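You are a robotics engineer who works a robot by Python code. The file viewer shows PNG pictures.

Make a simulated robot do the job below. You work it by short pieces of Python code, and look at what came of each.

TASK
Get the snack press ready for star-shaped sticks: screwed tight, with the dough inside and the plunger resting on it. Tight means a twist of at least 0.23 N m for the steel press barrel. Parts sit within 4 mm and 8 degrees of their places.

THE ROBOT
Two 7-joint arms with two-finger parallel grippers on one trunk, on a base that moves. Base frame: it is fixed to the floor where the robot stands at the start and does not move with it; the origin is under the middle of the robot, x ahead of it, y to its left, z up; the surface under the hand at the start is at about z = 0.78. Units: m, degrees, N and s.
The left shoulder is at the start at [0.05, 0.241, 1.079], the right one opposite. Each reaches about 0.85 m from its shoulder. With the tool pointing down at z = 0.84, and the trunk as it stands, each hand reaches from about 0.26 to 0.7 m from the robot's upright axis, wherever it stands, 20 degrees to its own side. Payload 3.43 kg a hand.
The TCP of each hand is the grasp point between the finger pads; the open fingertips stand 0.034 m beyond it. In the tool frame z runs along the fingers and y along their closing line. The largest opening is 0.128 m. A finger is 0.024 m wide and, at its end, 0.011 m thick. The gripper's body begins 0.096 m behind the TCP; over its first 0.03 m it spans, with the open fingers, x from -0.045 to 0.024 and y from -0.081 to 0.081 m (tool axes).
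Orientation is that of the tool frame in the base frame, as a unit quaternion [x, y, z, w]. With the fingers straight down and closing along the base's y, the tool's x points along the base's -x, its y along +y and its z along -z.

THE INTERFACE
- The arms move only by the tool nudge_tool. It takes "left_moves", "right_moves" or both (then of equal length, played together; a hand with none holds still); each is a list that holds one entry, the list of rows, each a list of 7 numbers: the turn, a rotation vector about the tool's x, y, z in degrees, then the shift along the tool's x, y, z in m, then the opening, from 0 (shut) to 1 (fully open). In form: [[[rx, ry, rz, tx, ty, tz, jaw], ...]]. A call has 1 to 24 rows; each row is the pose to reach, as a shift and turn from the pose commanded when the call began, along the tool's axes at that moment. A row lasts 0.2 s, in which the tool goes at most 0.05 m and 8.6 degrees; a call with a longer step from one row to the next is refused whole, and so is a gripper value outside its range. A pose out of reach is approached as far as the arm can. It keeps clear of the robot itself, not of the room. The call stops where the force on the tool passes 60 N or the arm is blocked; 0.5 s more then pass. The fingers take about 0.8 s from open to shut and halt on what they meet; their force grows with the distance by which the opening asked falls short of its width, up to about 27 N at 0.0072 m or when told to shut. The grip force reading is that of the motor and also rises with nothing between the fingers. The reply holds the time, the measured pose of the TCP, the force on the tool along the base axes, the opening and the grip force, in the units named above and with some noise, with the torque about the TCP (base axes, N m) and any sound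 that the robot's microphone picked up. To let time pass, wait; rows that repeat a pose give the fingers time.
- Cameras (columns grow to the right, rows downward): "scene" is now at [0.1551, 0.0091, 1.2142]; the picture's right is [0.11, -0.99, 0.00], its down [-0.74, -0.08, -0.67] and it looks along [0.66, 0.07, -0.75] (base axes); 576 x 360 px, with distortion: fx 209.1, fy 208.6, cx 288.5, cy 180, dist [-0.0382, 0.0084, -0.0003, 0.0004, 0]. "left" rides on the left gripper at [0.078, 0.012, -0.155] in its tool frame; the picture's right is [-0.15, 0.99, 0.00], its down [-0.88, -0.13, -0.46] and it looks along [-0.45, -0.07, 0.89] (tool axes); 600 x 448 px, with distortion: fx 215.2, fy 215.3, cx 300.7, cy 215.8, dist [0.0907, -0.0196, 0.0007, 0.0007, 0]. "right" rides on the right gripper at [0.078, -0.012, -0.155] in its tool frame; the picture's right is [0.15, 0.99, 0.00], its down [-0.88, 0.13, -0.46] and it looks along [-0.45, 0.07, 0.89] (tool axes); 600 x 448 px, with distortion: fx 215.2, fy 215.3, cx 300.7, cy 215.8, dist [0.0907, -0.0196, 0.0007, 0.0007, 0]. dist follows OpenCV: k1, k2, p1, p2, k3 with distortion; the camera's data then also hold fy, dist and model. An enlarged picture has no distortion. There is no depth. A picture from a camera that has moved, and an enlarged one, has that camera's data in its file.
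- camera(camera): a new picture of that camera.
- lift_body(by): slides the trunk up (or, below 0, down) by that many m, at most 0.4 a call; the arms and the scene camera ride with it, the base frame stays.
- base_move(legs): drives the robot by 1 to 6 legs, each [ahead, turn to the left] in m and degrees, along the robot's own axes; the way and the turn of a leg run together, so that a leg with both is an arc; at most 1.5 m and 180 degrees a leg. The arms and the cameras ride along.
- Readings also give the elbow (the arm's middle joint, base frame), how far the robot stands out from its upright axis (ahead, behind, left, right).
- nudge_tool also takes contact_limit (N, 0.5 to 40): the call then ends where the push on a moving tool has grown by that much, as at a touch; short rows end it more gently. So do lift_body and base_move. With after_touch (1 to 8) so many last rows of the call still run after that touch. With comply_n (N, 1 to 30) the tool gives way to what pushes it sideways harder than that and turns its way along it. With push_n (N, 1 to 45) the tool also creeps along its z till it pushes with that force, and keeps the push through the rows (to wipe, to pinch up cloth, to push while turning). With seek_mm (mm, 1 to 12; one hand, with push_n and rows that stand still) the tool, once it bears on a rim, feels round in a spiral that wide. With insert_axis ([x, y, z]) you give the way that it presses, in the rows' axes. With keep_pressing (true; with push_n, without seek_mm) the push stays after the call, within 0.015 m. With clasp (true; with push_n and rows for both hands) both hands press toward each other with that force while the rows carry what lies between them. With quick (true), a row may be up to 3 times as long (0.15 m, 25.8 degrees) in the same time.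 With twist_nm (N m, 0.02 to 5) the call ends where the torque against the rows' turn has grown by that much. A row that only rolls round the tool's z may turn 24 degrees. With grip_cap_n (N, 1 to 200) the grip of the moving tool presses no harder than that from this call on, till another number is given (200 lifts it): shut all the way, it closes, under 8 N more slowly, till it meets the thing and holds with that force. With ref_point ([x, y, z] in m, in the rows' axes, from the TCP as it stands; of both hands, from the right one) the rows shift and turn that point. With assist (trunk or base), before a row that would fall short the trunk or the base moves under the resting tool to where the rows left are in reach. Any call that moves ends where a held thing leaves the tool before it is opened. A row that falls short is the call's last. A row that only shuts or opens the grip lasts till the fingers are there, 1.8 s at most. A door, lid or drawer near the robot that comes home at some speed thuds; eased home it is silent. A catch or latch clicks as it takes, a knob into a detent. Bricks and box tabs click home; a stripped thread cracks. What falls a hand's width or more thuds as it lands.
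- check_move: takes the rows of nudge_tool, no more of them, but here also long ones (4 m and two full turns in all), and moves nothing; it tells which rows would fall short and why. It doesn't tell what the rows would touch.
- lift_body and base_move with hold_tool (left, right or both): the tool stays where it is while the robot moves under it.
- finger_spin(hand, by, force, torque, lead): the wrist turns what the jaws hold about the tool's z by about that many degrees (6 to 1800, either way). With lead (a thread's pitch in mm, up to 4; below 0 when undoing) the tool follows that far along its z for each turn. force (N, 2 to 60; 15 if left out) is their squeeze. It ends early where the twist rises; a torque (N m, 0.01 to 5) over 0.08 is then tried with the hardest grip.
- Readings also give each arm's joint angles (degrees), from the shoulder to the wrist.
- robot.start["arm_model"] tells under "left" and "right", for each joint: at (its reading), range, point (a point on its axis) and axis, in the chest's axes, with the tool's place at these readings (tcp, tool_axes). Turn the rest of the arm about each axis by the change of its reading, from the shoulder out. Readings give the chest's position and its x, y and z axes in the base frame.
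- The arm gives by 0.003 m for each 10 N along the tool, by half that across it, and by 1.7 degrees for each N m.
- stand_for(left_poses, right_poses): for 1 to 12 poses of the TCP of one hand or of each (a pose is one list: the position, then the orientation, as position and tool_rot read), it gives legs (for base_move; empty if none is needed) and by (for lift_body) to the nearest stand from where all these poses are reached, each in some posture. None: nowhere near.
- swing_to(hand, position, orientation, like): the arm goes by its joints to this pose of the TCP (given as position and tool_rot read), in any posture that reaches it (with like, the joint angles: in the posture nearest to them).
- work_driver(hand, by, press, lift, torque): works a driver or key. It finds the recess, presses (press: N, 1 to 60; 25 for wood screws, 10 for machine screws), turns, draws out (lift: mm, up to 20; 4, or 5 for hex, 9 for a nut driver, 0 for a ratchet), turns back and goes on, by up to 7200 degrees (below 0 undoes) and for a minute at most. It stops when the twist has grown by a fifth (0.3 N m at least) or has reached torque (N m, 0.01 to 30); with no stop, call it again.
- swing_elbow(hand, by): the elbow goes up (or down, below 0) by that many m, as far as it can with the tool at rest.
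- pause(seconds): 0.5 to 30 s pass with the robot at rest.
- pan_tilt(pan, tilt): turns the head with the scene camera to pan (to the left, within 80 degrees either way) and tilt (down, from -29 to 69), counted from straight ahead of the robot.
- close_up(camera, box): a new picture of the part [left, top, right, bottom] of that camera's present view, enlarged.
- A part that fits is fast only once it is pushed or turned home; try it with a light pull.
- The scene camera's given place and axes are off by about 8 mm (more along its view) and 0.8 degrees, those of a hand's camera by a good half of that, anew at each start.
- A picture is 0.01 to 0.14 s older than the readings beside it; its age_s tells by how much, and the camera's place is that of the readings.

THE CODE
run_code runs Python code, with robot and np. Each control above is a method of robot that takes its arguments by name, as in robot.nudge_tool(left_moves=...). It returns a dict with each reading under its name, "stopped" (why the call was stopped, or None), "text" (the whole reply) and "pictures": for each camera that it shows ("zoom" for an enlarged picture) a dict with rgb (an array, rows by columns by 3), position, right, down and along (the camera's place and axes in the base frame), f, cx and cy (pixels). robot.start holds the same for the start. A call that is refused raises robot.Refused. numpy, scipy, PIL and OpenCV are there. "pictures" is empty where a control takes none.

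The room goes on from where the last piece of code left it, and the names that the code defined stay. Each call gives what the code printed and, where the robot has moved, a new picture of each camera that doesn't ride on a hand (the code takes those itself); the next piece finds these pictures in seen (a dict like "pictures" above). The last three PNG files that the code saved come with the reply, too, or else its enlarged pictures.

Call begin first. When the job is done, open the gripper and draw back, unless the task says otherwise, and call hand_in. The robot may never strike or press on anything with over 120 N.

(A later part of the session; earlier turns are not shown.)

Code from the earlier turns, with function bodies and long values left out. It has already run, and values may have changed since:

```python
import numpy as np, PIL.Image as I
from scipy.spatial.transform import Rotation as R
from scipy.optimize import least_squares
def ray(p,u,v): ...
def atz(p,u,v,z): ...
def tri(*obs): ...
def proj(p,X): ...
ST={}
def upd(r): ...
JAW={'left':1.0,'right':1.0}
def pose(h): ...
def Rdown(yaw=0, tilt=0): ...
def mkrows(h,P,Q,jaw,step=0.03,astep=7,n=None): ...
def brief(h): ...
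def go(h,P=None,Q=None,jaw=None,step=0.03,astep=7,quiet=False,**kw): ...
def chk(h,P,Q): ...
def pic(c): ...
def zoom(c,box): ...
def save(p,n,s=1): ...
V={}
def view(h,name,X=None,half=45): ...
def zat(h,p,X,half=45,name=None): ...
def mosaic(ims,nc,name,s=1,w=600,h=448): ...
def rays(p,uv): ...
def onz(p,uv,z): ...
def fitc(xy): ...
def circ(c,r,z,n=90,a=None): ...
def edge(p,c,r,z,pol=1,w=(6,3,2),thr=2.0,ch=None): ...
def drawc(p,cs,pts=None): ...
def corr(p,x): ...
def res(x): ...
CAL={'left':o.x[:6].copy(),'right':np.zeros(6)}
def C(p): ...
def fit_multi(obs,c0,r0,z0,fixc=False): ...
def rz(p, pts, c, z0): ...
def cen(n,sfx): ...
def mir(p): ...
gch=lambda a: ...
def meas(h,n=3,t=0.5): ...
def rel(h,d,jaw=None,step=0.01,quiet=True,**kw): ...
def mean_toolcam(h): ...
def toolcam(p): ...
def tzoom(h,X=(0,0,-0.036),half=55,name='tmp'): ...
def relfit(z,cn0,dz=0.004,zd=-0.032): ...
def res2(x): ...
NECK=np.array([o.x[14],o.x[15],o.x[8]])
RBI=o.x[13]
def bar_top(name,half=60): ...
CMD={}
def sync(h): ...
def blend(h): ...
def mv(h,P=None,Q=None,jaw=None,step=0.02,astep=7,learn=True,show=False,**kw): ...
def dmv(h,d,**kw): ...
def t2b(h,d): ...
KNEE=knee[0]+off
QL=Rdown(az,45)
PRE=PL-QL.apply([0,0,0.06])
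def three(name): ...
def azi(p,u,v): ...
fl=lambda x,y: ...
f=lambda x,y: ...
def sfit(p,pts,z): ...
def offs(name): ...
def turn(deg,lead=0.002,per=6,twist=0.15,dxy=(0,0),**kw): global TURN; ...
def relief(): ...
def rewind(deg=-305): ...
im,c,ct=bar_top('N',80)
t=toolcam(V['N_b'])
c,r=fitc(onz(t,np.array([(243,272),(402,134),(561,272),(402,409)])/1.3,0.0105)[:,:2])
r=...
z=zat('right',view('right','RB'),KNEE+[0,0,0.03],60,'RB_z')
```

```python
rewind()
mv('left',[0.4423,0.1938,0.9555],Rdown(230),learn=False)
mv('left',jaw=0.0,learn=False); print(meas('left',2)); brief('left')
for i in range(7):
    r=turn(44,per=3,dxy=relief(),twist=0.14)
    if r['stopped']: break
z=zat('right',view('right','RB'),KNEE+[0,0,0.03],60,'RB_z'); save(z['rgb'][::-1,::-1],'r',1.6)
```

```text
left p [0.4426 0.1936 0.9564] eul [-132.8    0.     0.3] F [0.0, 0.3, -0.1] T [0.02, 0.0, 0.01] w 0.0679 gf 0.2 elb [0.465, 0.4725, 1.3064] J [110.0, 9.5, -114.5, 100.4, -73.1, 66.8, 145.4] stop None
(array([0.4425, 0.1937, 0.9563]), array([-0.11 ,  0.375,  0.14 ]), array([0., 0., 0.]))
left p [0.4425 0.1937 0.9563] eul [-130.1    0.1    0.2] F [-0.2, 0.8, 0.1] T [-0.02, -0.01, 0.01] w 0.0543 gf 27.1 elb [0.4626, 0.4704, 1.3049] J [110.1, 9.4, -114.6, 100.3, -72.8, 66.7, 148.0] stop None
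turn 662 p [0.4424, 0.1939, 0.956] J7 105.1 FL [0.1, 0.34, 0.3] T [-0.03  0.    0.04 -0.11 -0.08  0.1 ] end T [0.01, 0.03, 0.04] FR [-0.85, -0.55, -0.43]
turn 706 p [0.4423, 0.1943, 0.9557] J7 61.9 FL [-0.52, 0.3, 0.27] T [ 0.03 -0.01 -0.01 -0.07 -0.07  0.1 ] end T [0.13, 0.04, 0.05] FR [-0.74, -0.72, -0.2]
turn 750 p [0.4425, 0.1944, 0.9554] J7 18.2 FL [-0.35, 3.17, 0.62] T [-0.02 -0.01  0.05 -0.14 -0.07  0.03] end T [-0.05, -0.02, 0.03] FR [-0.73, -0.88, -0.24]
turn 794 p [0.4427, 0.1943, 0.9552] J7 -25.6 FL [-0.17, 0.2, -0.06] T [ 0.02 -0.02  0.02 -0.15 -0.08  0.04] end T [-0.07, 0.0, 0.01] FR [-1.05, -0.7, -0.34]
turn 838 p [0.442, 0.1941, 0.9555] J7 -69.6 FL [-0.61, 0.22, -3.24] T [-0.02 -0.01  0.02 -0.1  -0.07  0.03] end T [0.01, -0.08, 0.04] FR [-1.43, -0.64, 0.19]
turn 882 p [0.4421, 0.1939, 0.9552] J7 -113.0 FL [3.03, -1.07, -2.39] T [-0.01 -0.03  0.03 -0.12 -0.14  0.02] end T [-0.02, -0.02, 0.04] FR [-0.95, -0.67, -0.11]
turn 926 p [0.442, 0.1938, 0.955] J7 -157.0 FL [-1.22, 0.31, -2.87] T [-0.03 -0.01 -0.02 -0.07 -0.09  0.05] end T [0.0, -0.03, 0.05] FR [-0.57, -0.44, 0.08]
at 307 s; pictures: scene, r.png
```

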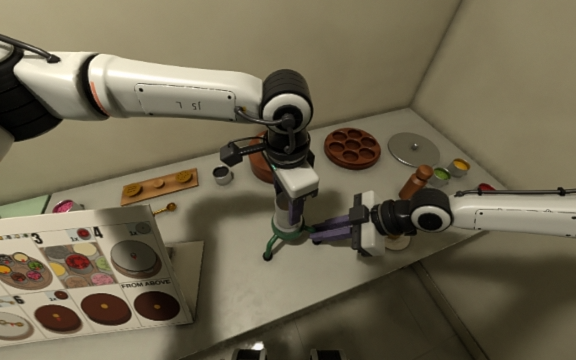

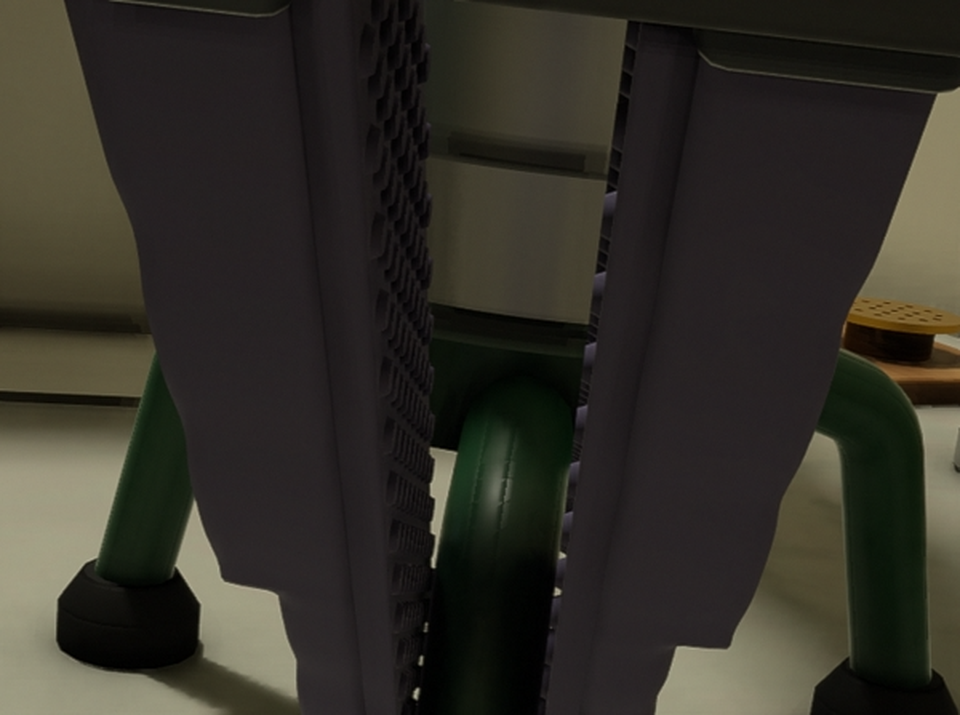

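```python
rewind()
mv('left',[0.4423,0.1940,0.954],Rdown(230),learn=False)
mv('left',jaw=0.0,learn=False); print(meas('left',2)); brief('left')
for i in range(7):
    r=turn(44,per=2,dxy=relief(),twist=0.14)
    if r['stopped']: print(r['text']); break
z=zat('right',view('right','RB'),KNEE+[0,0,0.03],60,'RB_z'); save(z['rgb'][::-1,::-1],'r',1.6)
```

```text
left p [0.4406 0.1932 0.9539] eul [-133.1   -0.1   -0.2] F [0.6, -0.2, 0.3] T [0.0, 0.0, -0.03] w 0.068 gf 0.1 elb [0.4628, 0.4731, 1.3013] J [109.3, 9.7, -113.8, 100.2, -73.5, 67.5, 145.2] stop None
(array([0.442 , 0.1935, 0.955 ]), array([-0.18,  0.74,  0.29]), array([0., 0., 0.]))
left p [0.442  0.1935 0.955 ] eul [-129.9    0.     0. ] F [-0.3, 0.9, 0.3] T [-0.04, -0.04, 0.03] w 0.0546 gf 26.8 elb [0.4623, 0.4717, 1.3023] J [109.5, 9.7, -114.0, 100.1, -73.3, 67.4, 148.0] stop None
turn 970 p [0.442, 0.1936, 0.9546] J7 105.1 FL [0.1, 0.74, 0.73] T [-0.05  0.06 -0.04 -0.15 -0.09 -0.01] end T [0.0, -0.19, 0.05] FR [0.19, -0.94, -0.6]
turn 1014 p [0.4417, 0.1937, 0.955] J7 61.6 FL [-0.19, 0.39, 0.39] T [-0.06  0.02 -0.01 -0.08 -0.09  0.04] end T [0.06, -0.07, 0.04] FR [-0.15, -0.58, -0.22]
turn 1058 p [0.4418, 0.1937, 0.9547] J7 18.2 FL [2.88, -0.46, 0.1] T [ 0.01  0.01  0.   -0.12 -0.09  0.03] end T [-0.01, -0.08, 0.06] FR [-0.62, -0.89, 0.09]
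turn 1102 p [0.4432, 0.1942, 0.9541] J7 -25.7 FL [-0.04, 0.13, 0.1] T [-0.01  0.01 -0.02 -0.05 -0.07  0.06] end T [0.01, -0.01, 0.05] FR [-0.21, -0.75, -0.1]
turn 1146 p [0.4433, 0.1941, 0.9538] J7 -69.3 FL [-0.44, 0.64, 0.06] T [-0.01 -0.01 -0.   -0.07 -0.05  0.06] end T [0.01, 0.01, 0.04] FR [-0.72, -0.57, 0.33]
turn 1190 p [0.4433, 0.1941, 0.9536] J7 -113.1 FL [-0.98, 0.62, -3.61] T [ 0.01 -0.03 -0.   -0.12 -0.05  0.05] end T [-0.03, -0.08, 0.01] FR [-1.05, -0.33, 0.19]
turn 1234 p [0.4429, 0.1933, 0.9531] J7 -157.1 FL [-1.0, 0.57, -3.11] T [-0.02  0.01  0.02 -0.05 -0.06  0.06] end T [-0.01, -0.01, 0.05] FR [-0.76, 0.01, -0.08]
at 361 s; pictures: scene, r.png
```

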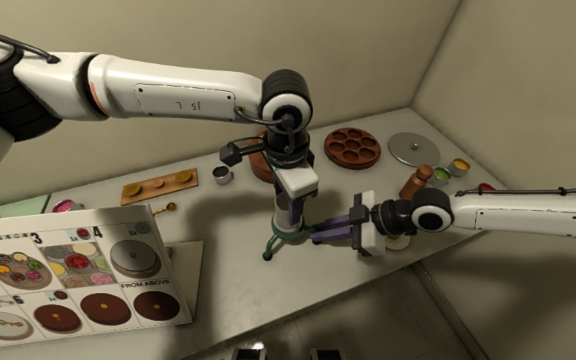

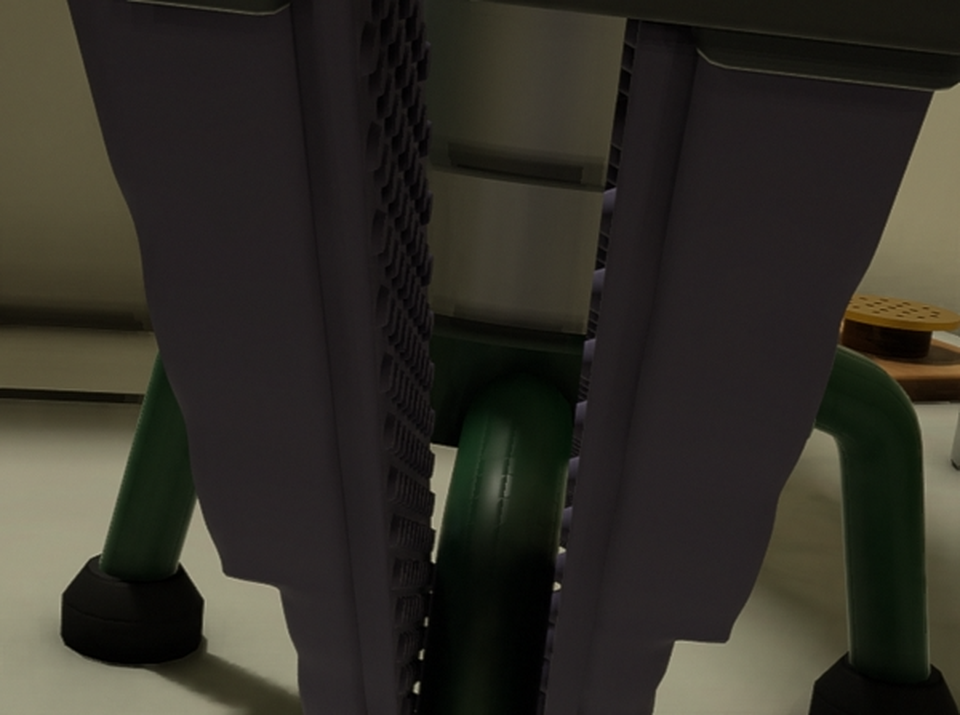

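```python
rewind()
mv('left',[0.4426,0.1940,0.953],Rdown(225),learn=False)
mv('left',jaw=0.0,learn=False); print(meas('left',2)); brief('left')
for i in range(8):
    r=turn(36,per=1.5,dxy=relief(),twist=0.14)
    if r['stopped']: print(r['text']); break
z=zat('right',view('right','RB'),KNEE+[0,0,0.03],60,'RB_z'); save(z['rgb'][::-1,::-1],'r',1.6)
```

```text
left p [0.4422 0.1937 0.9532] eul [-132.8    0.2    0.2] F [0.3, 0.5, -0.2] T [0.02, -0.01, -0.03] w 0.0684 gf 0.0 elb [0.4622, 0.4739, 1.2988] J [108.4, 10.0, -113.2, 100.2, -74.5, 68.0, 145.8] stop None
(array([0.4417, 0.1939, 0.9551]), array([-0.195,  0.195,  0.08 ]), array([0., 0., 0.]))
left p [0.4417 0.1939 0.9551] eul [-134.8    0.     0. ] F [0.2, -0.5, 0.0] T [-0.01, 0.05, 0.02] w 0.0544 gf 27.3 elb [0.4647, 0.4734, 1.2932] J [108.3, 10.1, -112.9, 100.2, -74.5, 68.4, 143.6] stop None
turn 1270 p [0.4415, 0.1944, 0.9548] J7 108.3 FL [-0.18, 0.23, 0.13] T [ 0.03  0.01  0.01 -0.12 -0.06  0.02] end T [0.24, -0.07, 0.07] FR [-0.09, -0.16, 0.24]
turn 1306 p [0.4422, 0.1943, 0.9533] J7 73.1 FL [-0.35, 3.53, 0.53] T [-0.05  0.02  0.04 -0.11 -0.06  0.  ] end T [-0.06, 0.01, 0.06] FR [-0.53, -1.25, -0.35]
turn 1342 p [0.4426, 0.1946, 0.9531] J7 37.3 FL [-0.23, 2.65, -0.14] T [-0.04 -0.    0.03 -0.14 -0.06 -0.01] end T [-0.06, 0.0, 0.06] FR [-0.01, -1.21, -0.14]
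turn 1378 p [0.4435, 0.1959, 0.9537] J7 1.5 FL [2.09, 1.69, -0.24] T [-0.02  0.02  0.03 -0.04 -0.06  0.07] end T [-0.04, 0.14, 0.07] FR [-0.76, -0.84, 0.02]
turn 1414 p [0.444, 0.1956, 0.9535] J7 -34.6 FL [2.75, -0.05, 0.12] T [ 0.02  0.04  0.04 -0.11 -0.06  0.02] end T [0.07, -0.08, 0.04] FR [-0.7, -0.67, 0.01]
STOP stopped in row 6 (left hand): the torque grew by the amount asked; the commanded pose is now the measured one
turn 1421.1 p [0.444, 0.1956, 0.9534] J7 -41.6 FL [0.06, 0.64, 0.27] T [ 0.01  0.   -0.2  -0.05 -0.05  0.05] end T [-0.02, 0.03, -0.18] FR [-0.3, -0.46, -0.29]
time: 405.3
left_position: [0.444, 0.1956, 0.9534]
left_tool_rot: [-0.326, 0.945, 0.0, 0.0]
left_wrist_force: [0.7, 0.6, 0.5]
left_torque: [-0.02, 0.03, -0.18]
left_grip_width: 0.0544
left_grip_force: 27.2
left_joint angles: [99.5, 13.1, -103.4, 100.1, -82.6, 77.4, -41.6]
left_elbow: [0.477, 0.4897, 1.2515]
right_position: [0.4016, 0.1135, 0.849]
right_tool_rot: [-0.481, 0.79, 0.197, 0.324]
right_wrist_force: [-0.7, -0.4, 0.3]
right_torque: [-0.12, -0.09, -0.03]
right_grip_width: 0.0139
right_grip_force: 16.2
right_joint angles: [78.0, 56.5, -114.7, 118.1, 83.7, -20.2, -23.3]
right_elbow: [0.1546, -0.2348, 1.1594]
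left joints allow a turn about the tool's z of: [130.0, -240.0]
trunk travel left (down, up): [-0.377, 0.024]
robot x, y, heading: [0.0584, 0.2947, -15.2]
stands out: [0.464, 0.28, 0.347, 0.558]
chest position: [0.0584, 0.2975, 1.2053]
chest axes: [[0.9656, -0.2599, -0.0001], [0.2599, 0.9656, 0.0], [0.0001, 0.0, 1.0]]
head pan, tilt: [0.1, 52.0]
stopped in row 6 (left hand): the torque grew by the amount asked; the commanded pose is now the measured one
at 407 s; pictures: scene, r.png
```

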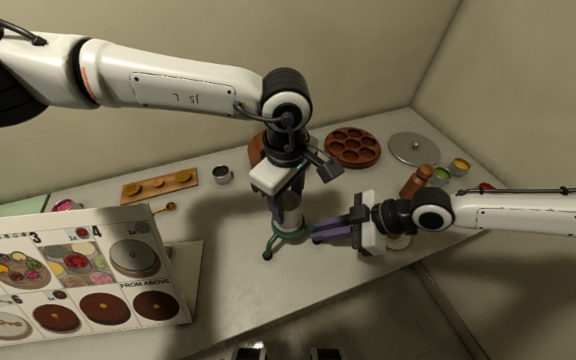

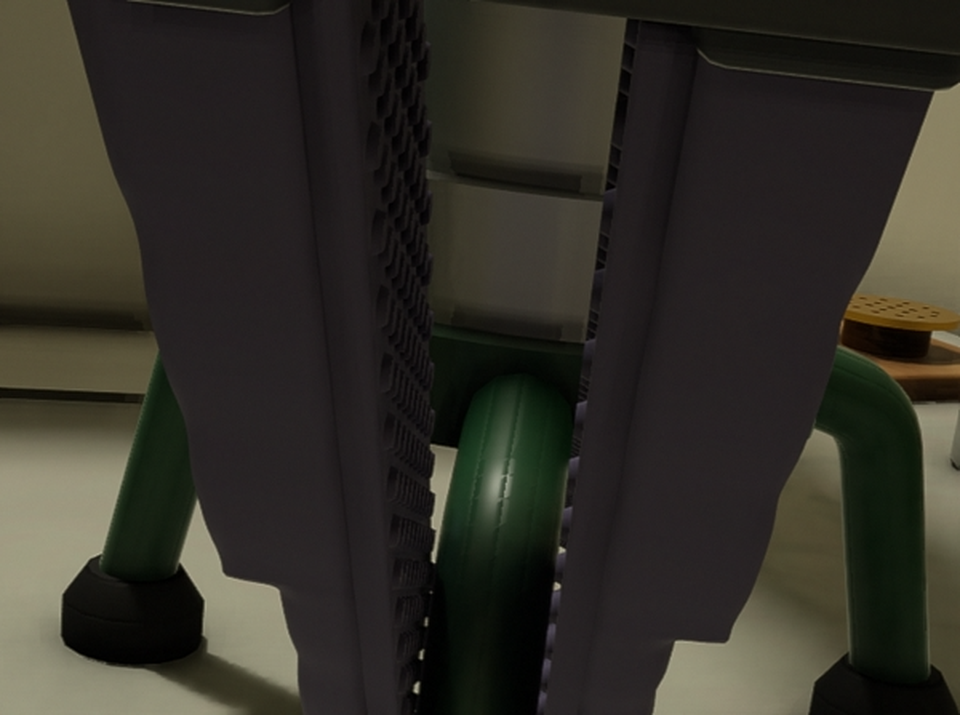

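```python
sync('left')
for i in range(30):
    P,Q=CMD['left']
    r=upd(robot.nudge_tool(left_moves=[[[0,0,0.25,0,0,0,0.0],[0,0,0.5,0,0,0,0.0]]])); CMD['left']=(P,Q*R.from_rotvec([0,0,0.5],degrees=True))
    T=[r['left_torque'][2]]
    for k in range(3):
        r2=upd(robot.pause(seconds=0.5)); T.append(r2['left_torque'][2])
    print(i,T,round(np.mean(T[1:]),3),'J7',r2['left_joint angles'][6],'FL',r2['left_mean force'],'FR',r2['right_mean force'],r2['right_torque'],[l for l in r['text'].split('\n') if any(w in l for w in('sound','heard','click','crack'))])
    if np.mean(T[1:])>0.33: break
z=zat('right',view('right','RB'),KNEE+[0,0,0.03],60,'RB_z'); save(z['rgb'][::-1,::-1],'r',1.6)
```

```text
0 [-0.03, -0.01, -0.01, 0.0] -0.007 J7 -41.6 FL [-0.26, 0.11, 0.45] FR [0.05, -0.72, 0.03] [0.04, -0.04, 0.11] []
1 [0.19, 0.2, 0.17, 0.2] 0.19 J7 -41.8 FL [-0.13, 0.48, 0.38] FR [-0.23, -0.77, 0.03] [-0.01, -0.03, 0.12] []
2 [0.21, 0.24, 0.22, 0.15] 0.203 J7 -42.6 FL [-0.57, 0.0, 0.28] FR [-0.33, -0.72, 0.01] [-0.05, -0.04, 0.1] []
3 [0.21, 0.22, 0.19, 0.17] 0.193 J7 -42.8 FL [-0.43, -0.11, 0.08] FR [-0.34, -0.55, 0.13] [0.0, -0.02, 0.09] []
4 [0.26, 0.18, 0.21, 0.2] 0.197 J7 -43.5 FL [-0.23, 0.29, -0.08] FR [-0.15, -0.61, 0.34] [-0.14, -0.11, -0.07] []
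5 [0.24, 0.23, 0.23, 0.18] 0.213 J7 -43.6 FL [-0.62, -0.04, 0.01] FR [0.02, -0.78, -0.04] [0.03, -0.01, 0.12] []
6 [0.22, 0.26, 0.23, 0.21] 0.233 J7 -44.2 FL [-0.17, 0.12, 0.25] FR [0.0, -0.68, 0.18] [0.0, -0.04, 0.11] []
7 [0.24, 0.22, 0.22, 0.23] 0.223 J7 -44.9 FL [-0.31, 0.9, 0.11] FR [-0.02, -0.59, -0.02] [0.02, -0.03, 0.08] []
8 [0.27, 0.24, 0.22, 0.23] 0.23 J7 -45.5 FL [-0.34, 0.18, 0.35] FR [0.11, -0.97, 0.04] [-0.16, -0.09, -0.07] []
9 [0.2, 0.22, 0.19, 0.2] 0.203 J7 -46.0 FL [-0.15, 0.83, 0.18] FR [-0.08, -0.49, -0.01] [-0.13, -0.07, -0.07] []
10 [0.28, 0.29, 0.26, 0.25] 0.267 J7 -46.1 FL [-0.78, 0.16, -0.22] FR [-0.2, -0.72, -0.15] [-0.18, -0.1, -0.08] []
11 [0.3, 0.27, 0.18, 0.25] 0.233 J7 -46.6 FL [-0.46, 0.42, 0.51] FR [-0.55, -0.21, 0.22] [0.02, -0.03, 0.11] []
12 [0.31, 0.25, 0.25, 0.22] 0.24 J7 -47.2 FL [0.2, -0.22, 0.07] FR [-0.15, 0.23, 0.22] [0.02, -0.03, 0.1] []
13 [0.25, 0.28, 0.29, 0.27] 0.28 J7 -47.7 FL [-0.14, -0.48, 0.33] FR [-0.35, -0.1, 0.39] [0.02, -0.06, 0.12] []
14 [0.29, 0.31, 0.28, 0.3] 0.297 J7 -48.2 FL [-0.41, 0.23, 0.08] FR [-0.23, -0.02, 0.12] [0.04, -0.05, 0.14] []
15 [0.32, 0.26, 0.24, 0.27] 0.257 J7 -48.7 FL [-0.23, 0.16, 0.25] FR [-0.67, 0.4, 0.05] [0.03, -0.05, 0.13] []
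16 [0.33, 0.32, 0.28, 0.31] 0.303 J7 -49.2 FL [-0.42, -0.02, -0.04] FR [-0.15, 0.61, -0.22] [0.07, -0.03, 0.12] []
17 [0.36, 0.35, 0.31, 0.29] 0.317 J7 -49.6 FL [-0.16, 0.01, -0.08] FR [-0.52, 0.54, 0.48] [0.05, -0.03, 0.14] []
18 [0.33, 0.32, 0.32, 0.3] 0.313 J7 -50.1 FL [-0.3, 0.31, 0.19] FR [-0.17, 0.11, 0.06] [-0.01, -0.08, 0.14] []
19 [0.36, 0.31, 0.33, 0.28] 0.307 J7 -50.6 FL [-0.55, -0.14, 0.2] FR [-0.77, 0.23, 0.33] [0.02, -0.03, 0.13] []
20 [0.31, 0.35, 0.31, 0.34] 0.333 J7 -51.0 FL [-0.39, 0.01, -0.05] FR [-0.01, 0.62, 0.19] [0.01, -0.03, 0.15] []
at 450 s; pictures: scene, r.png
```

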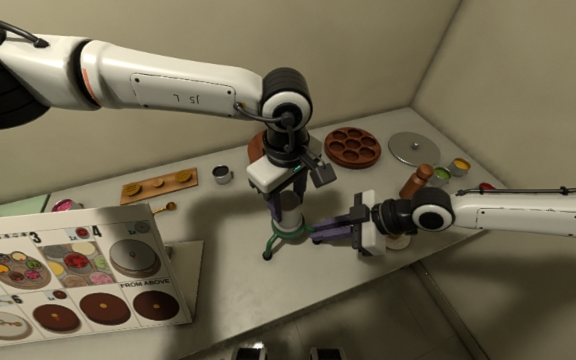

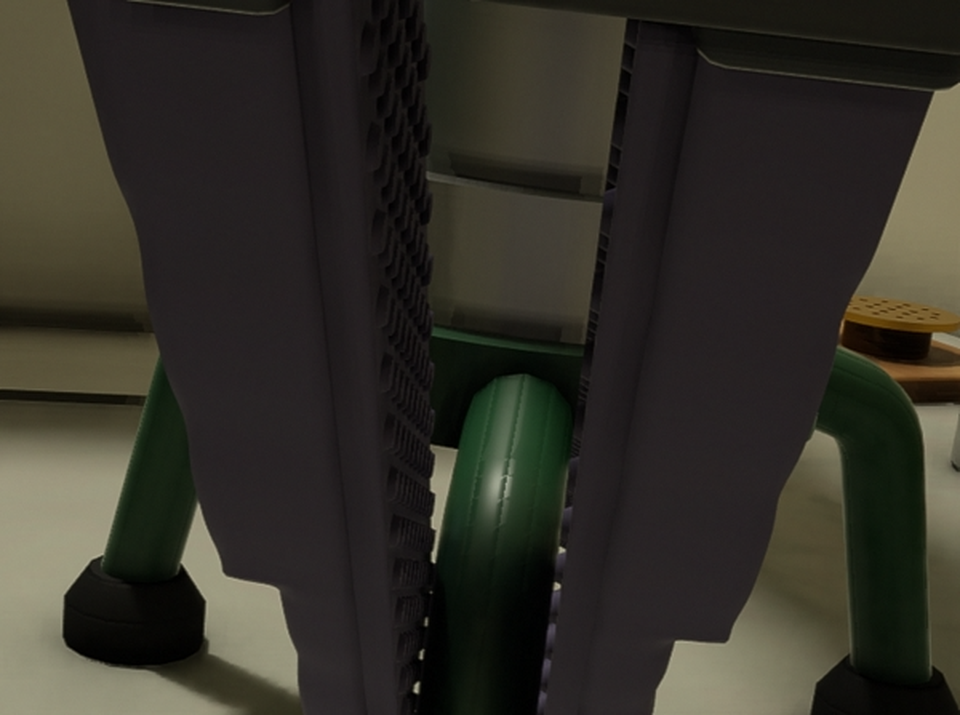

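```python
P,Q=CMD['left']
r=upd(robot.nudge_tool(left_moves=[[[0,0,0.25*(i+1),0,0,0,0.0] for i in range(8)]])); CMD['left']=(P,Q*R.from_rotvec([0,0,2],degrees=True))
print(r['text'].split('\n')[-1])
T=[upd(robot.pause(seconds=0.5))['left_torque'][2] for k in range(6)]; print(T,np.mean(T))
mv('left',jaw=0.075/0.128,learn=False,show=True)
T=[upd(robot.pause(seconds=0.5))['left_torque'][2] for k in range(4)]; print('zero',T,np.mean(T))
mv('right',jaw=0.4,learn=False,show=True)
sync('left'); dmv('left',[0,0,0.03],step=0.01); dmv('left',[0,0,0.04],step=0.015,show=True)
mv('right',PRE,QL,step=0.01,show=True)
p=view('right','RC'); z=zat('right',p,NECK+[0,0,-0.003],45,'RC_z'); save(z['rgb'][::-1,::-1],'r',1.6)
BAR=np.array([0.443,0.1945,0.961])
p=view('left','O'); z=zat('left',C(p),BAR-[0,0,0.02],60,'O_b'); save(z,'l',1.6)
```

```text
head pan, tilt: [0.1, 52.0]
[0.38, 0.38, 0.37, 0.38, 0.39, 0.34] 0.3733333333333333
left p [0.4428 0.1941 0.9539] eul [26.   0.  -0.1] F [0.2, 0.2, 0.9] T [0.01, 0.01, -0.01] w 0.0747 gf 0.2 elb [0.4775, 0.4854, 1.25] J [99.0, 13.2, -102.8, 100.1, -83.1, 78.0, -53.6] stop None
zero [0.01, 0.0, -0.02, -0.01] -0.005
right p [0.4019 0.1144 0.8481] eul [ 62.7 -44.7   0. ] F [0.0, -0.5, 0.1] T [0.01, 0.02, 0.05] w 0.0511 gf 0.0 elb [0.1555, -0.2353, 1.157] J [77.8, 56.5, -114.8, 117.9, 84.0, -20.0, -23.7] stop None
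left p [0.4434 0.1939 1.0243] eul [26.1  0.  -0.1] F [0.7, 0.3, 0.8] T [0.0, 0.01, 0.02] w 0.0747 gf 0.1 elb [0.4736, 0.49, 1.2843] J [104.9, 14.0, -96.8, 99.4, -76.2, 84.7, -54.9] stop None
right p [0.3823 0.0771 0.8905] eul [ 62.7 -44.7   0. ] F [-0.2, 0.2, 0.2] T [0.02, 0.05, -0.03] w 0.0511 gf 0.0 elb [0.0982, -0.2544, 1.1798] J [81.8, 67.7, -112.0, 123.9, 96.6, -26.9, -36.4] stop None
at 464 s; pictures: scene, r.png, l.png
```

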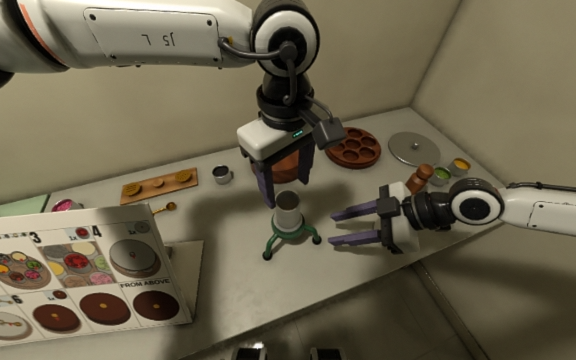

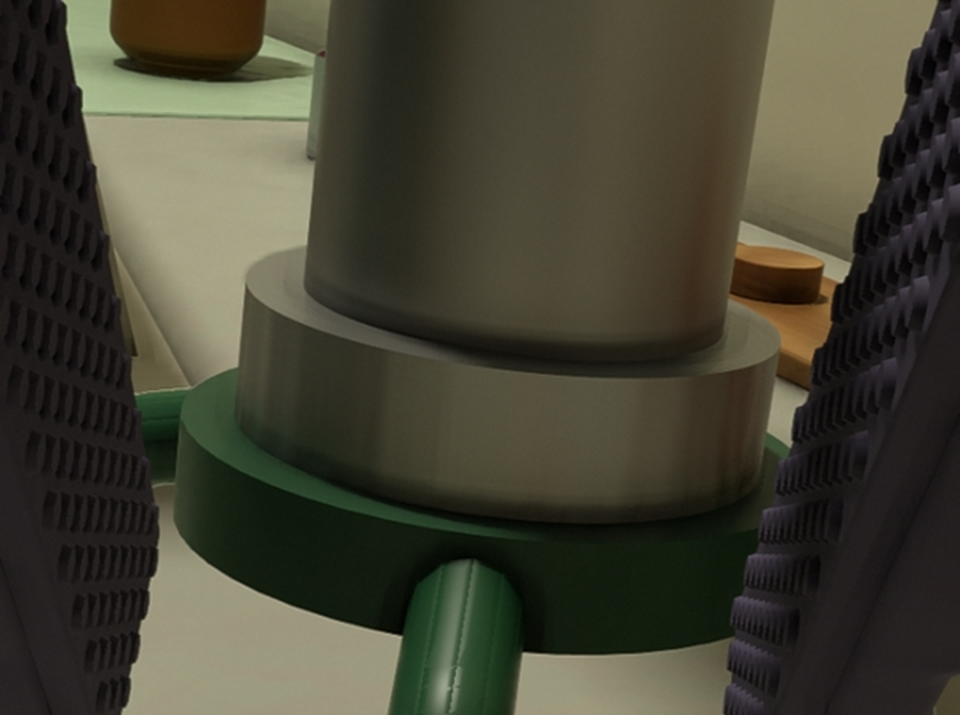

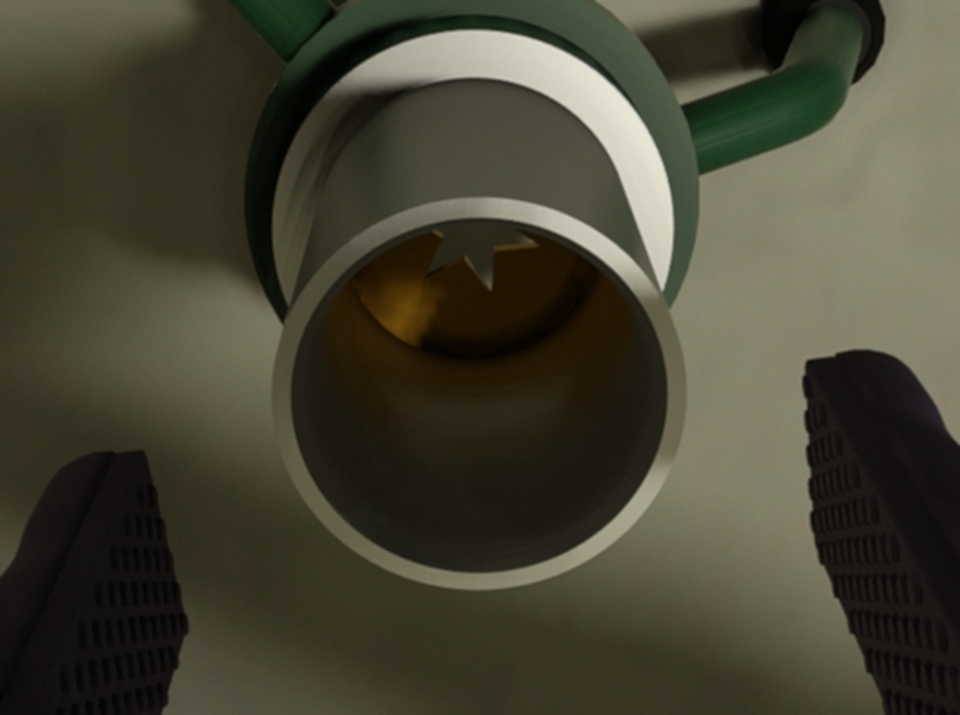

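```python
p=C(V['O_b']); c,r=fitc(onz(p,np.array([(291,393),(480,218),(668,393),(480,572)])/1.6,0.961)[:,:2]); pts,c,r=edge(p,c,r,0.961,1,(3,2,2)); print(c,r,len(pts))
mv('left',[0.44,0.22,1.14],Rdown(15),show=True)
mv('left',[0.42,0.48,1.17],Rdown(0),show=True)
mv('right',[0.375,0.05,1.03],Rdown(45,25),jaw=0.9,show=True)
mv('right',[0.42,0.12,1.06],Rdown(30),show=True)
BAR=np.array([0.443,0.1945,0.961])
rn=[]
for nm,P,yaw in [('r1',[0.443,0.19,1.03],0),('r2',[0.443,0.19,1.03],-70),('r3',[0.443,0.19,1.03],70),('r4',[0.443,0.19,1.03],140),('r5',[0.48,0.14,1.08],140),('r6',[0.40,0.16,1.10],30),('r7',[0.50,0.17,1.02],0)]:
    print(chk('right',P,Rdown(yaw)))
    mv('right',P,Rdown(yaw),show=True)
    p=view('right',nm); zat('right',p,BAR,55,nm+'_b'); rn.append(nm)
mosaic([drawc(V[n+'_b'],[(BAR[:2],RBI,BAR[2])]) for n in rn],4,'m',0.75)
```

```text
[0.443  0.1939] 0.0246008089903006 120
left p [0.4407 0.2201 1.1386] eul [14.8  0.1  0. ] F [0.2, 0.7, -0.8] T [-0.01, -0.01, 0.02] w 0.0747 gf 0.1 elb [0.454, 0.5166, 1.332] J [114.4, 17.7, -87.2, 96.7, -65.5, 97.0, -69.0] stop None
left p [0.4199 0.4795 1.1706] eul [0.1 0.2 0.1] F [0.5, 0.6, 0.6] T [0.02, -0.03, 0.01] w 0.0747 gf 0.1 elb [0.3633, 0.7473, 1.2793] J [118.8, 65.3, -78.6, 123.9, -56.7, 112.7, -98.0] stop None
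right p [0.3746 0.0498 1.0307] eul [ 45.2 -24.7  -0. ] F [-0.6, 0.0, 0.8] T [0.02, -0.01, 0.0] w 0.1152 gf 0.0 elb [0.1121, -0.2507, 1.2511] J [108.2, 65.0, -101.5, 134.7, 95.1, -63.8, 9.5] stop None
right p [0.4204 0.121  1.0583] eul [30.   0.4 -0. ] F [-0.6, -0.2, -0.1] T [0.02, -0.04, 0.05] w 0.1152 gf 0.2 elb [0.2642, -0.1331, 1.3195] J [114.6, 26.3, -101.6, 107.3, 111.1, -83.9, 32.5] stop None
every row is in reach
right p [0.4444 0.1911 1.0292] eul [-0.2  0.2 -0.5] F [-0.3, 0.2, 0.7] T [0.01, 0.04, -0.01] w 0.1152 gf 0.1 elb [0.3096, -0.0678, 1.32] J [113.6, 12.1, -105.2, 98.5, 111.8, -78.1, 66.0] stop None
every row is in reach
right p [0.4434 0.1912 1.0303] eul [-69.9  -0.1  -0.2] F [0.7, -0.9, -0.2] T [-0.01, 0.0, 0.01] w 0.1152 gf 0.0 elb [0.293, -0.0545, 1.3598] J [121.3, 9.9, -113.8, 99.1, 119.4, -70.2, 132.3] stop None
every row is in reach
right p [0.4433 0.1915 1.0304] eul [70.   0.1 -0.3] F [-0.2, -0.4, 0.1] T [0.01, -0.03, -0.01] w 0.1152 gf 0.0 elb [0.3102, -0.0781, 1.2987] J [108.1, 13.7, -99.2, 99.3, 106.4, -82.8, -2.1] stop None
every row is in reach
right p [0.4435 0.1913 1.0302] eul [140.2   0.1   0.1] F [0.0, -0.5, 0.1] T [0.01, -0.01, 0.0] w 0.1152 gf 0.1 elb [0.3178, -0.0799, 1.2733] J [103.1, 14.3, -93.7, 99.2, 102.4, -87.7, -71.0] stop None
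every row is in reach
right p [0.4804 0.1403 1.0806] eul [140.   -0.1   0.1] F [0.6, -0.3, -0.6] T [0.02, 0.03, 0.0] w 0.1152 gf 0.0 elb [0.3034, -0.1005, 1.2912] J [107.1, 18.5, -91.7, 90.5, 106.3, -93.7, -82.8] stop None
every row is in reach
right p [0.3992 0.1608 1.1008] eul [30.1  0.1 -0.2] F [0.1, 1.1, -0.7] T [0.0, 0.0, -0.01] w 0.1152 gf 0.0 elb [0.2658, -0.1053, 1.3566] J [121.4, 21.4, -99.5, 107.4, 118.4, -84.4, 37.0] stop None
every row is in reach
right p [0.4994 0.1698 1.0205] eul [-0.1 -0.1 -0.5] F [-0.5, 0.0, 0.4] T [0.03, 0.02, 0.02] w 0.1152 gf 0.2 elb [0.3129, -0.0572, 1.3158] J [112.3, 9.7, -110.0, 86.0, 113.5, -77.0, 54.7] stop None
at 493 s; pictures: scene, m.png
```

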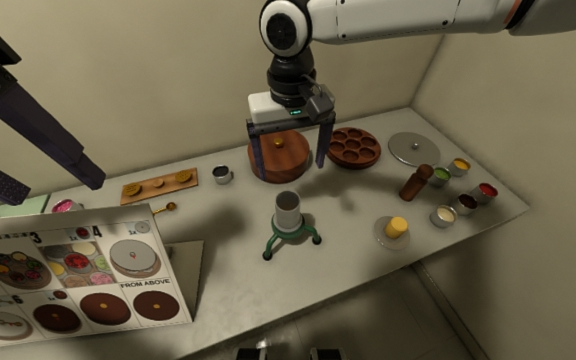

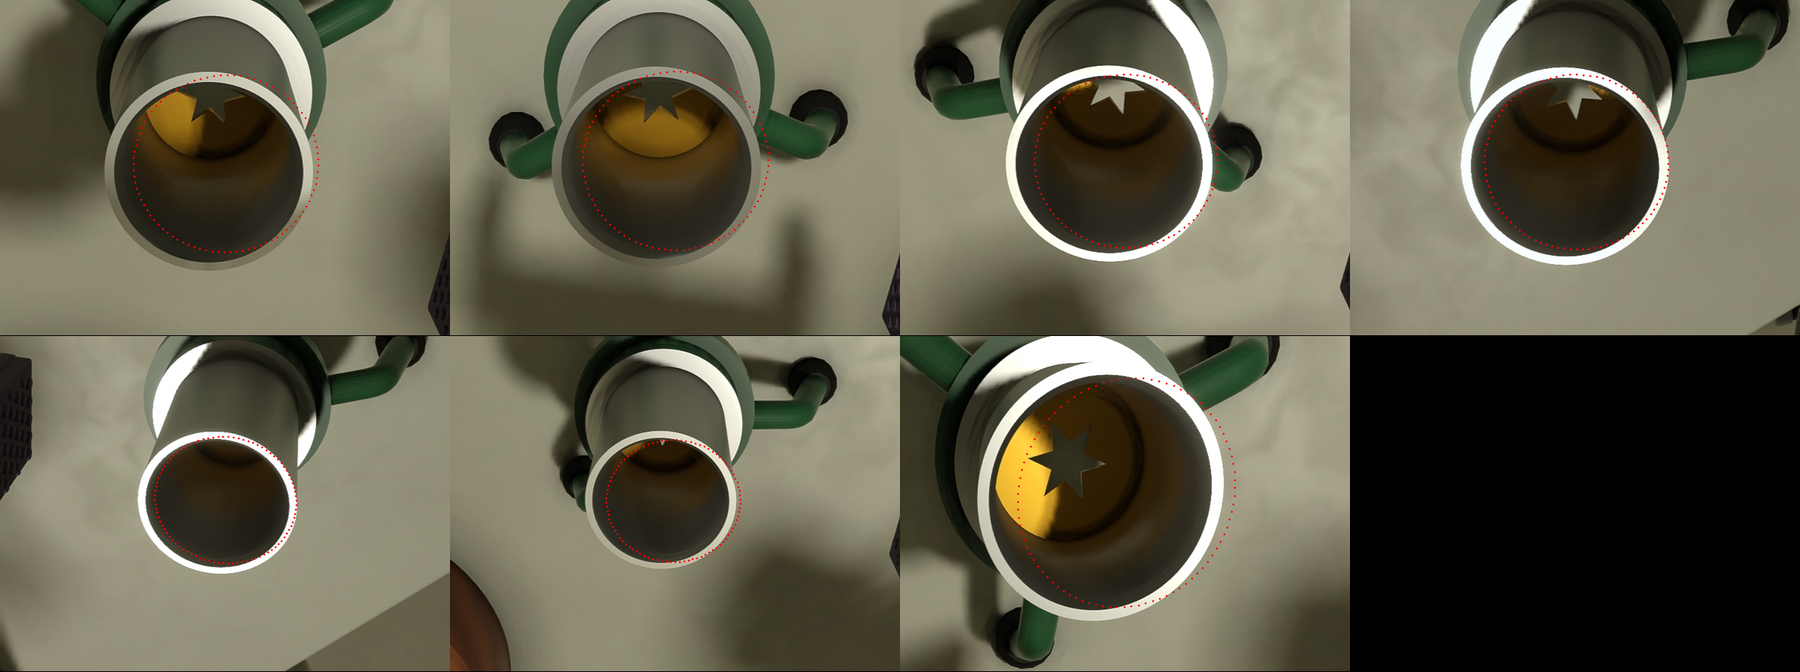

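```python
sd={'r1':[(114,170),(209,81),(303,170),(209,262)],'r2':[(562-450,170),(657-450,76),(751-450,170),(657-450,258)],'r3':[(1016-900,163),(1109-900,76),(1203-900,163),(1109-900,253)],'r4':[(1471-1350,166),(1565-1350,77),(1659-1350,166),(1565-1350,256)],'r5':[(146,500-336),(215,438-336),(290,505-336),(221,567-336)],'r6':[(592-450,501-336),(661-450,438-336),(729-450,501-336),(661-450,563-336)],'r7':[(989-900,498-336),(1108-900,375-336),(1212-900,485-336),(1092-900,610-336)]}
DR=[];ims=[]
for n in rn:
    p=V[n+'_b']; c,r=fitc(onz(p,np.array(sd[n])/0.75,0.961)[:,:2]); pts,c,r=edge(p,c,r,0.961,1,(3,2,2)); DR.append((p,pts[::3])); print(n,c,r,len(pts)); ims.append(drawc(p,[],pts))
def res3(x):
    nu=x[9:].reshape(-1,6); out=[]
    for i,(p,pts) in enumerate(DR):
        xy=onz(corr(p,x[:6]+nu[i]),pts,x[8])[:,:2]
        out.append((np.linalg.norm(xy-x[6:8],axis=1)-RBI)/0.00008/np.sqrt(len(pts)/6))
    out+= [(nu[:,:3]/0.0005).ravel(),(nu[:,3:]/np.radians(0.08)).ravel(),x[:3]/0.004,x[3:6]/0.008,[(x[8]-0.961)/0.001]]
    return np.concatenate(out)
o=least_squares(res3,np.r_[np.zeros(6),BAR,np.zeros(42)],x_scale=0.001,max_nfev=20)
print(o.x[:3],np.degrees(o.x[3:6]),o.x[6:9],o.cost); print(np.sqrt(np.diag(np.linalg.inv(o.jac.T@o.jac)))[:9])
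CAL['right']=o.x[:6].copy(); BARR=o.x[6:9].copy(); mean_toolcam('right')
DOUGH=np.array([0.375,-0.088,0.828]); PLG=np.array([0.473,-0.203,0.90])
mv('right',[0.42,0.08,1.04],Rdown(0))
mv('right',[0.38,-0.088,1.0],Rdown(0))
mv('right',[0.375,-0.088,0.93],Rdown(0),show=True)
p=view('right','d1'); save(p,'p',1.5); save(zat('right',C(p),DOUGH-[0,0,0.02],50,'d1_z'),'d',1.5)
```

```text
r1 [0.4461 0.1903] 0.025304999593538012 120
r2 [0.4394 0.1903] 0.025273578343739216 120
r3 [0.4477 0.1945] 0.02522706571573372 120
r4 [0.4434 0.1979] 0.025247227297376832 120
r5 [0.4435 0.1976] 0.0250500459778866 120
r6 [0.4457 0.1906] 0.025144393404713285 120
r7 [0.4439 0.1886] 0.02525808733019992 120
[0.0002 0.0053 0.0057] [ 0.1569 -0.0426  0.2899] [0.4429 0.1932 0.9613] 15.839311811075627
[0.0006 0.0008 0.001  0.0032 0.0027 0.0054 0.0003 0.0003 0.001 ]
13 [ 0.0774 -0.0117 -0.1572] [0.0009 0.0011 0.0009] [0.0897 0.0683 0.0562]
right p [ 0.3757 -0.0881  0.9291] eul [-0.1  0.2 -0. ] F [0.0, 0.7, 0.3] T [0.03, -0.02, 0.01] w 0.1152 gf 0.0 elb [0.1353, -0.2416, 1.2551] J [111.2, 59.8, -123.1, 115.0, 93.7, -72.8, 36.6] stop None
at 499 s; pictures: scene, p.png, d.png
```

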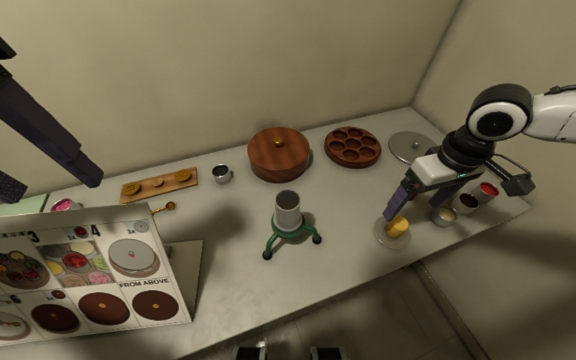

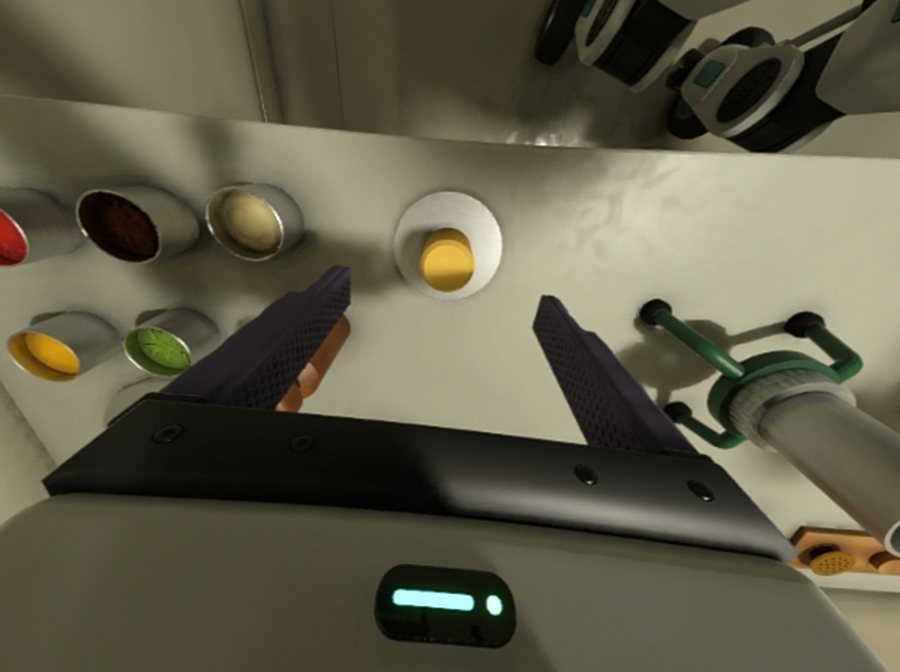

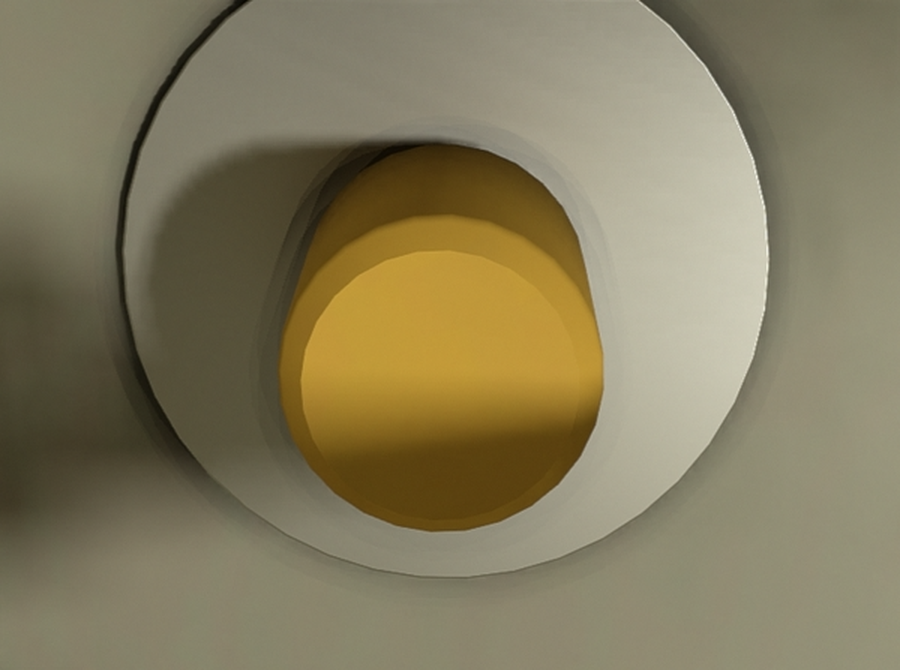

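```python
mv('right',[0.33,-0.05,0.93],Rdown(0)); p=view('right','d2'); zat('right',C(p),DOUGH-[0,0,0.02],50,'d2_z'); zat('right',C(p),PLG-[0,0,0.06],85,'p0_z')
mv('right',[0.43,-0.05,0.96],Rdown(0)); p=view('right','d3'); zat('right',C(p),DOUGH-[0,0,0.02],50,'d3_z'); zat('right',C(p),PLG-[0,0,0.06],95,'p1_z')
mv('right',[0.42,-0.12,0.99],Rdown(0))
mv('right',[0.475,-0.2,0.99],Rdown(0),show=True); p=view('right','p2'); zat('right',C(p),PLG-[0,0,0.04],55,'p2_z')
mv('right',[0.39,-0.2,0.99],Rdown(0)); p=view('right','p3'); zat('right',C(p),PLG-[0,0,0.05],65,'p3_z')
mosaic([V[n+'_z'] for n in('d2','d3','p0','p1','p2','p3')],3,'m')
```

```text
right p [ 0.4761 -0.2004  0.9893] eul [0.1 0.2 0.1] F [0.1, 0.2, 0.3] T [0.01, 0.0, -0.02] w 0.1152 gf 0.1 elb [0.1801, -0.223, 1.2656] J [108.1, 51.1, -115.4, 78.0, 103.6, -81.9, 8.2] stop None
at 507 s; pictures: scene, m.png
```

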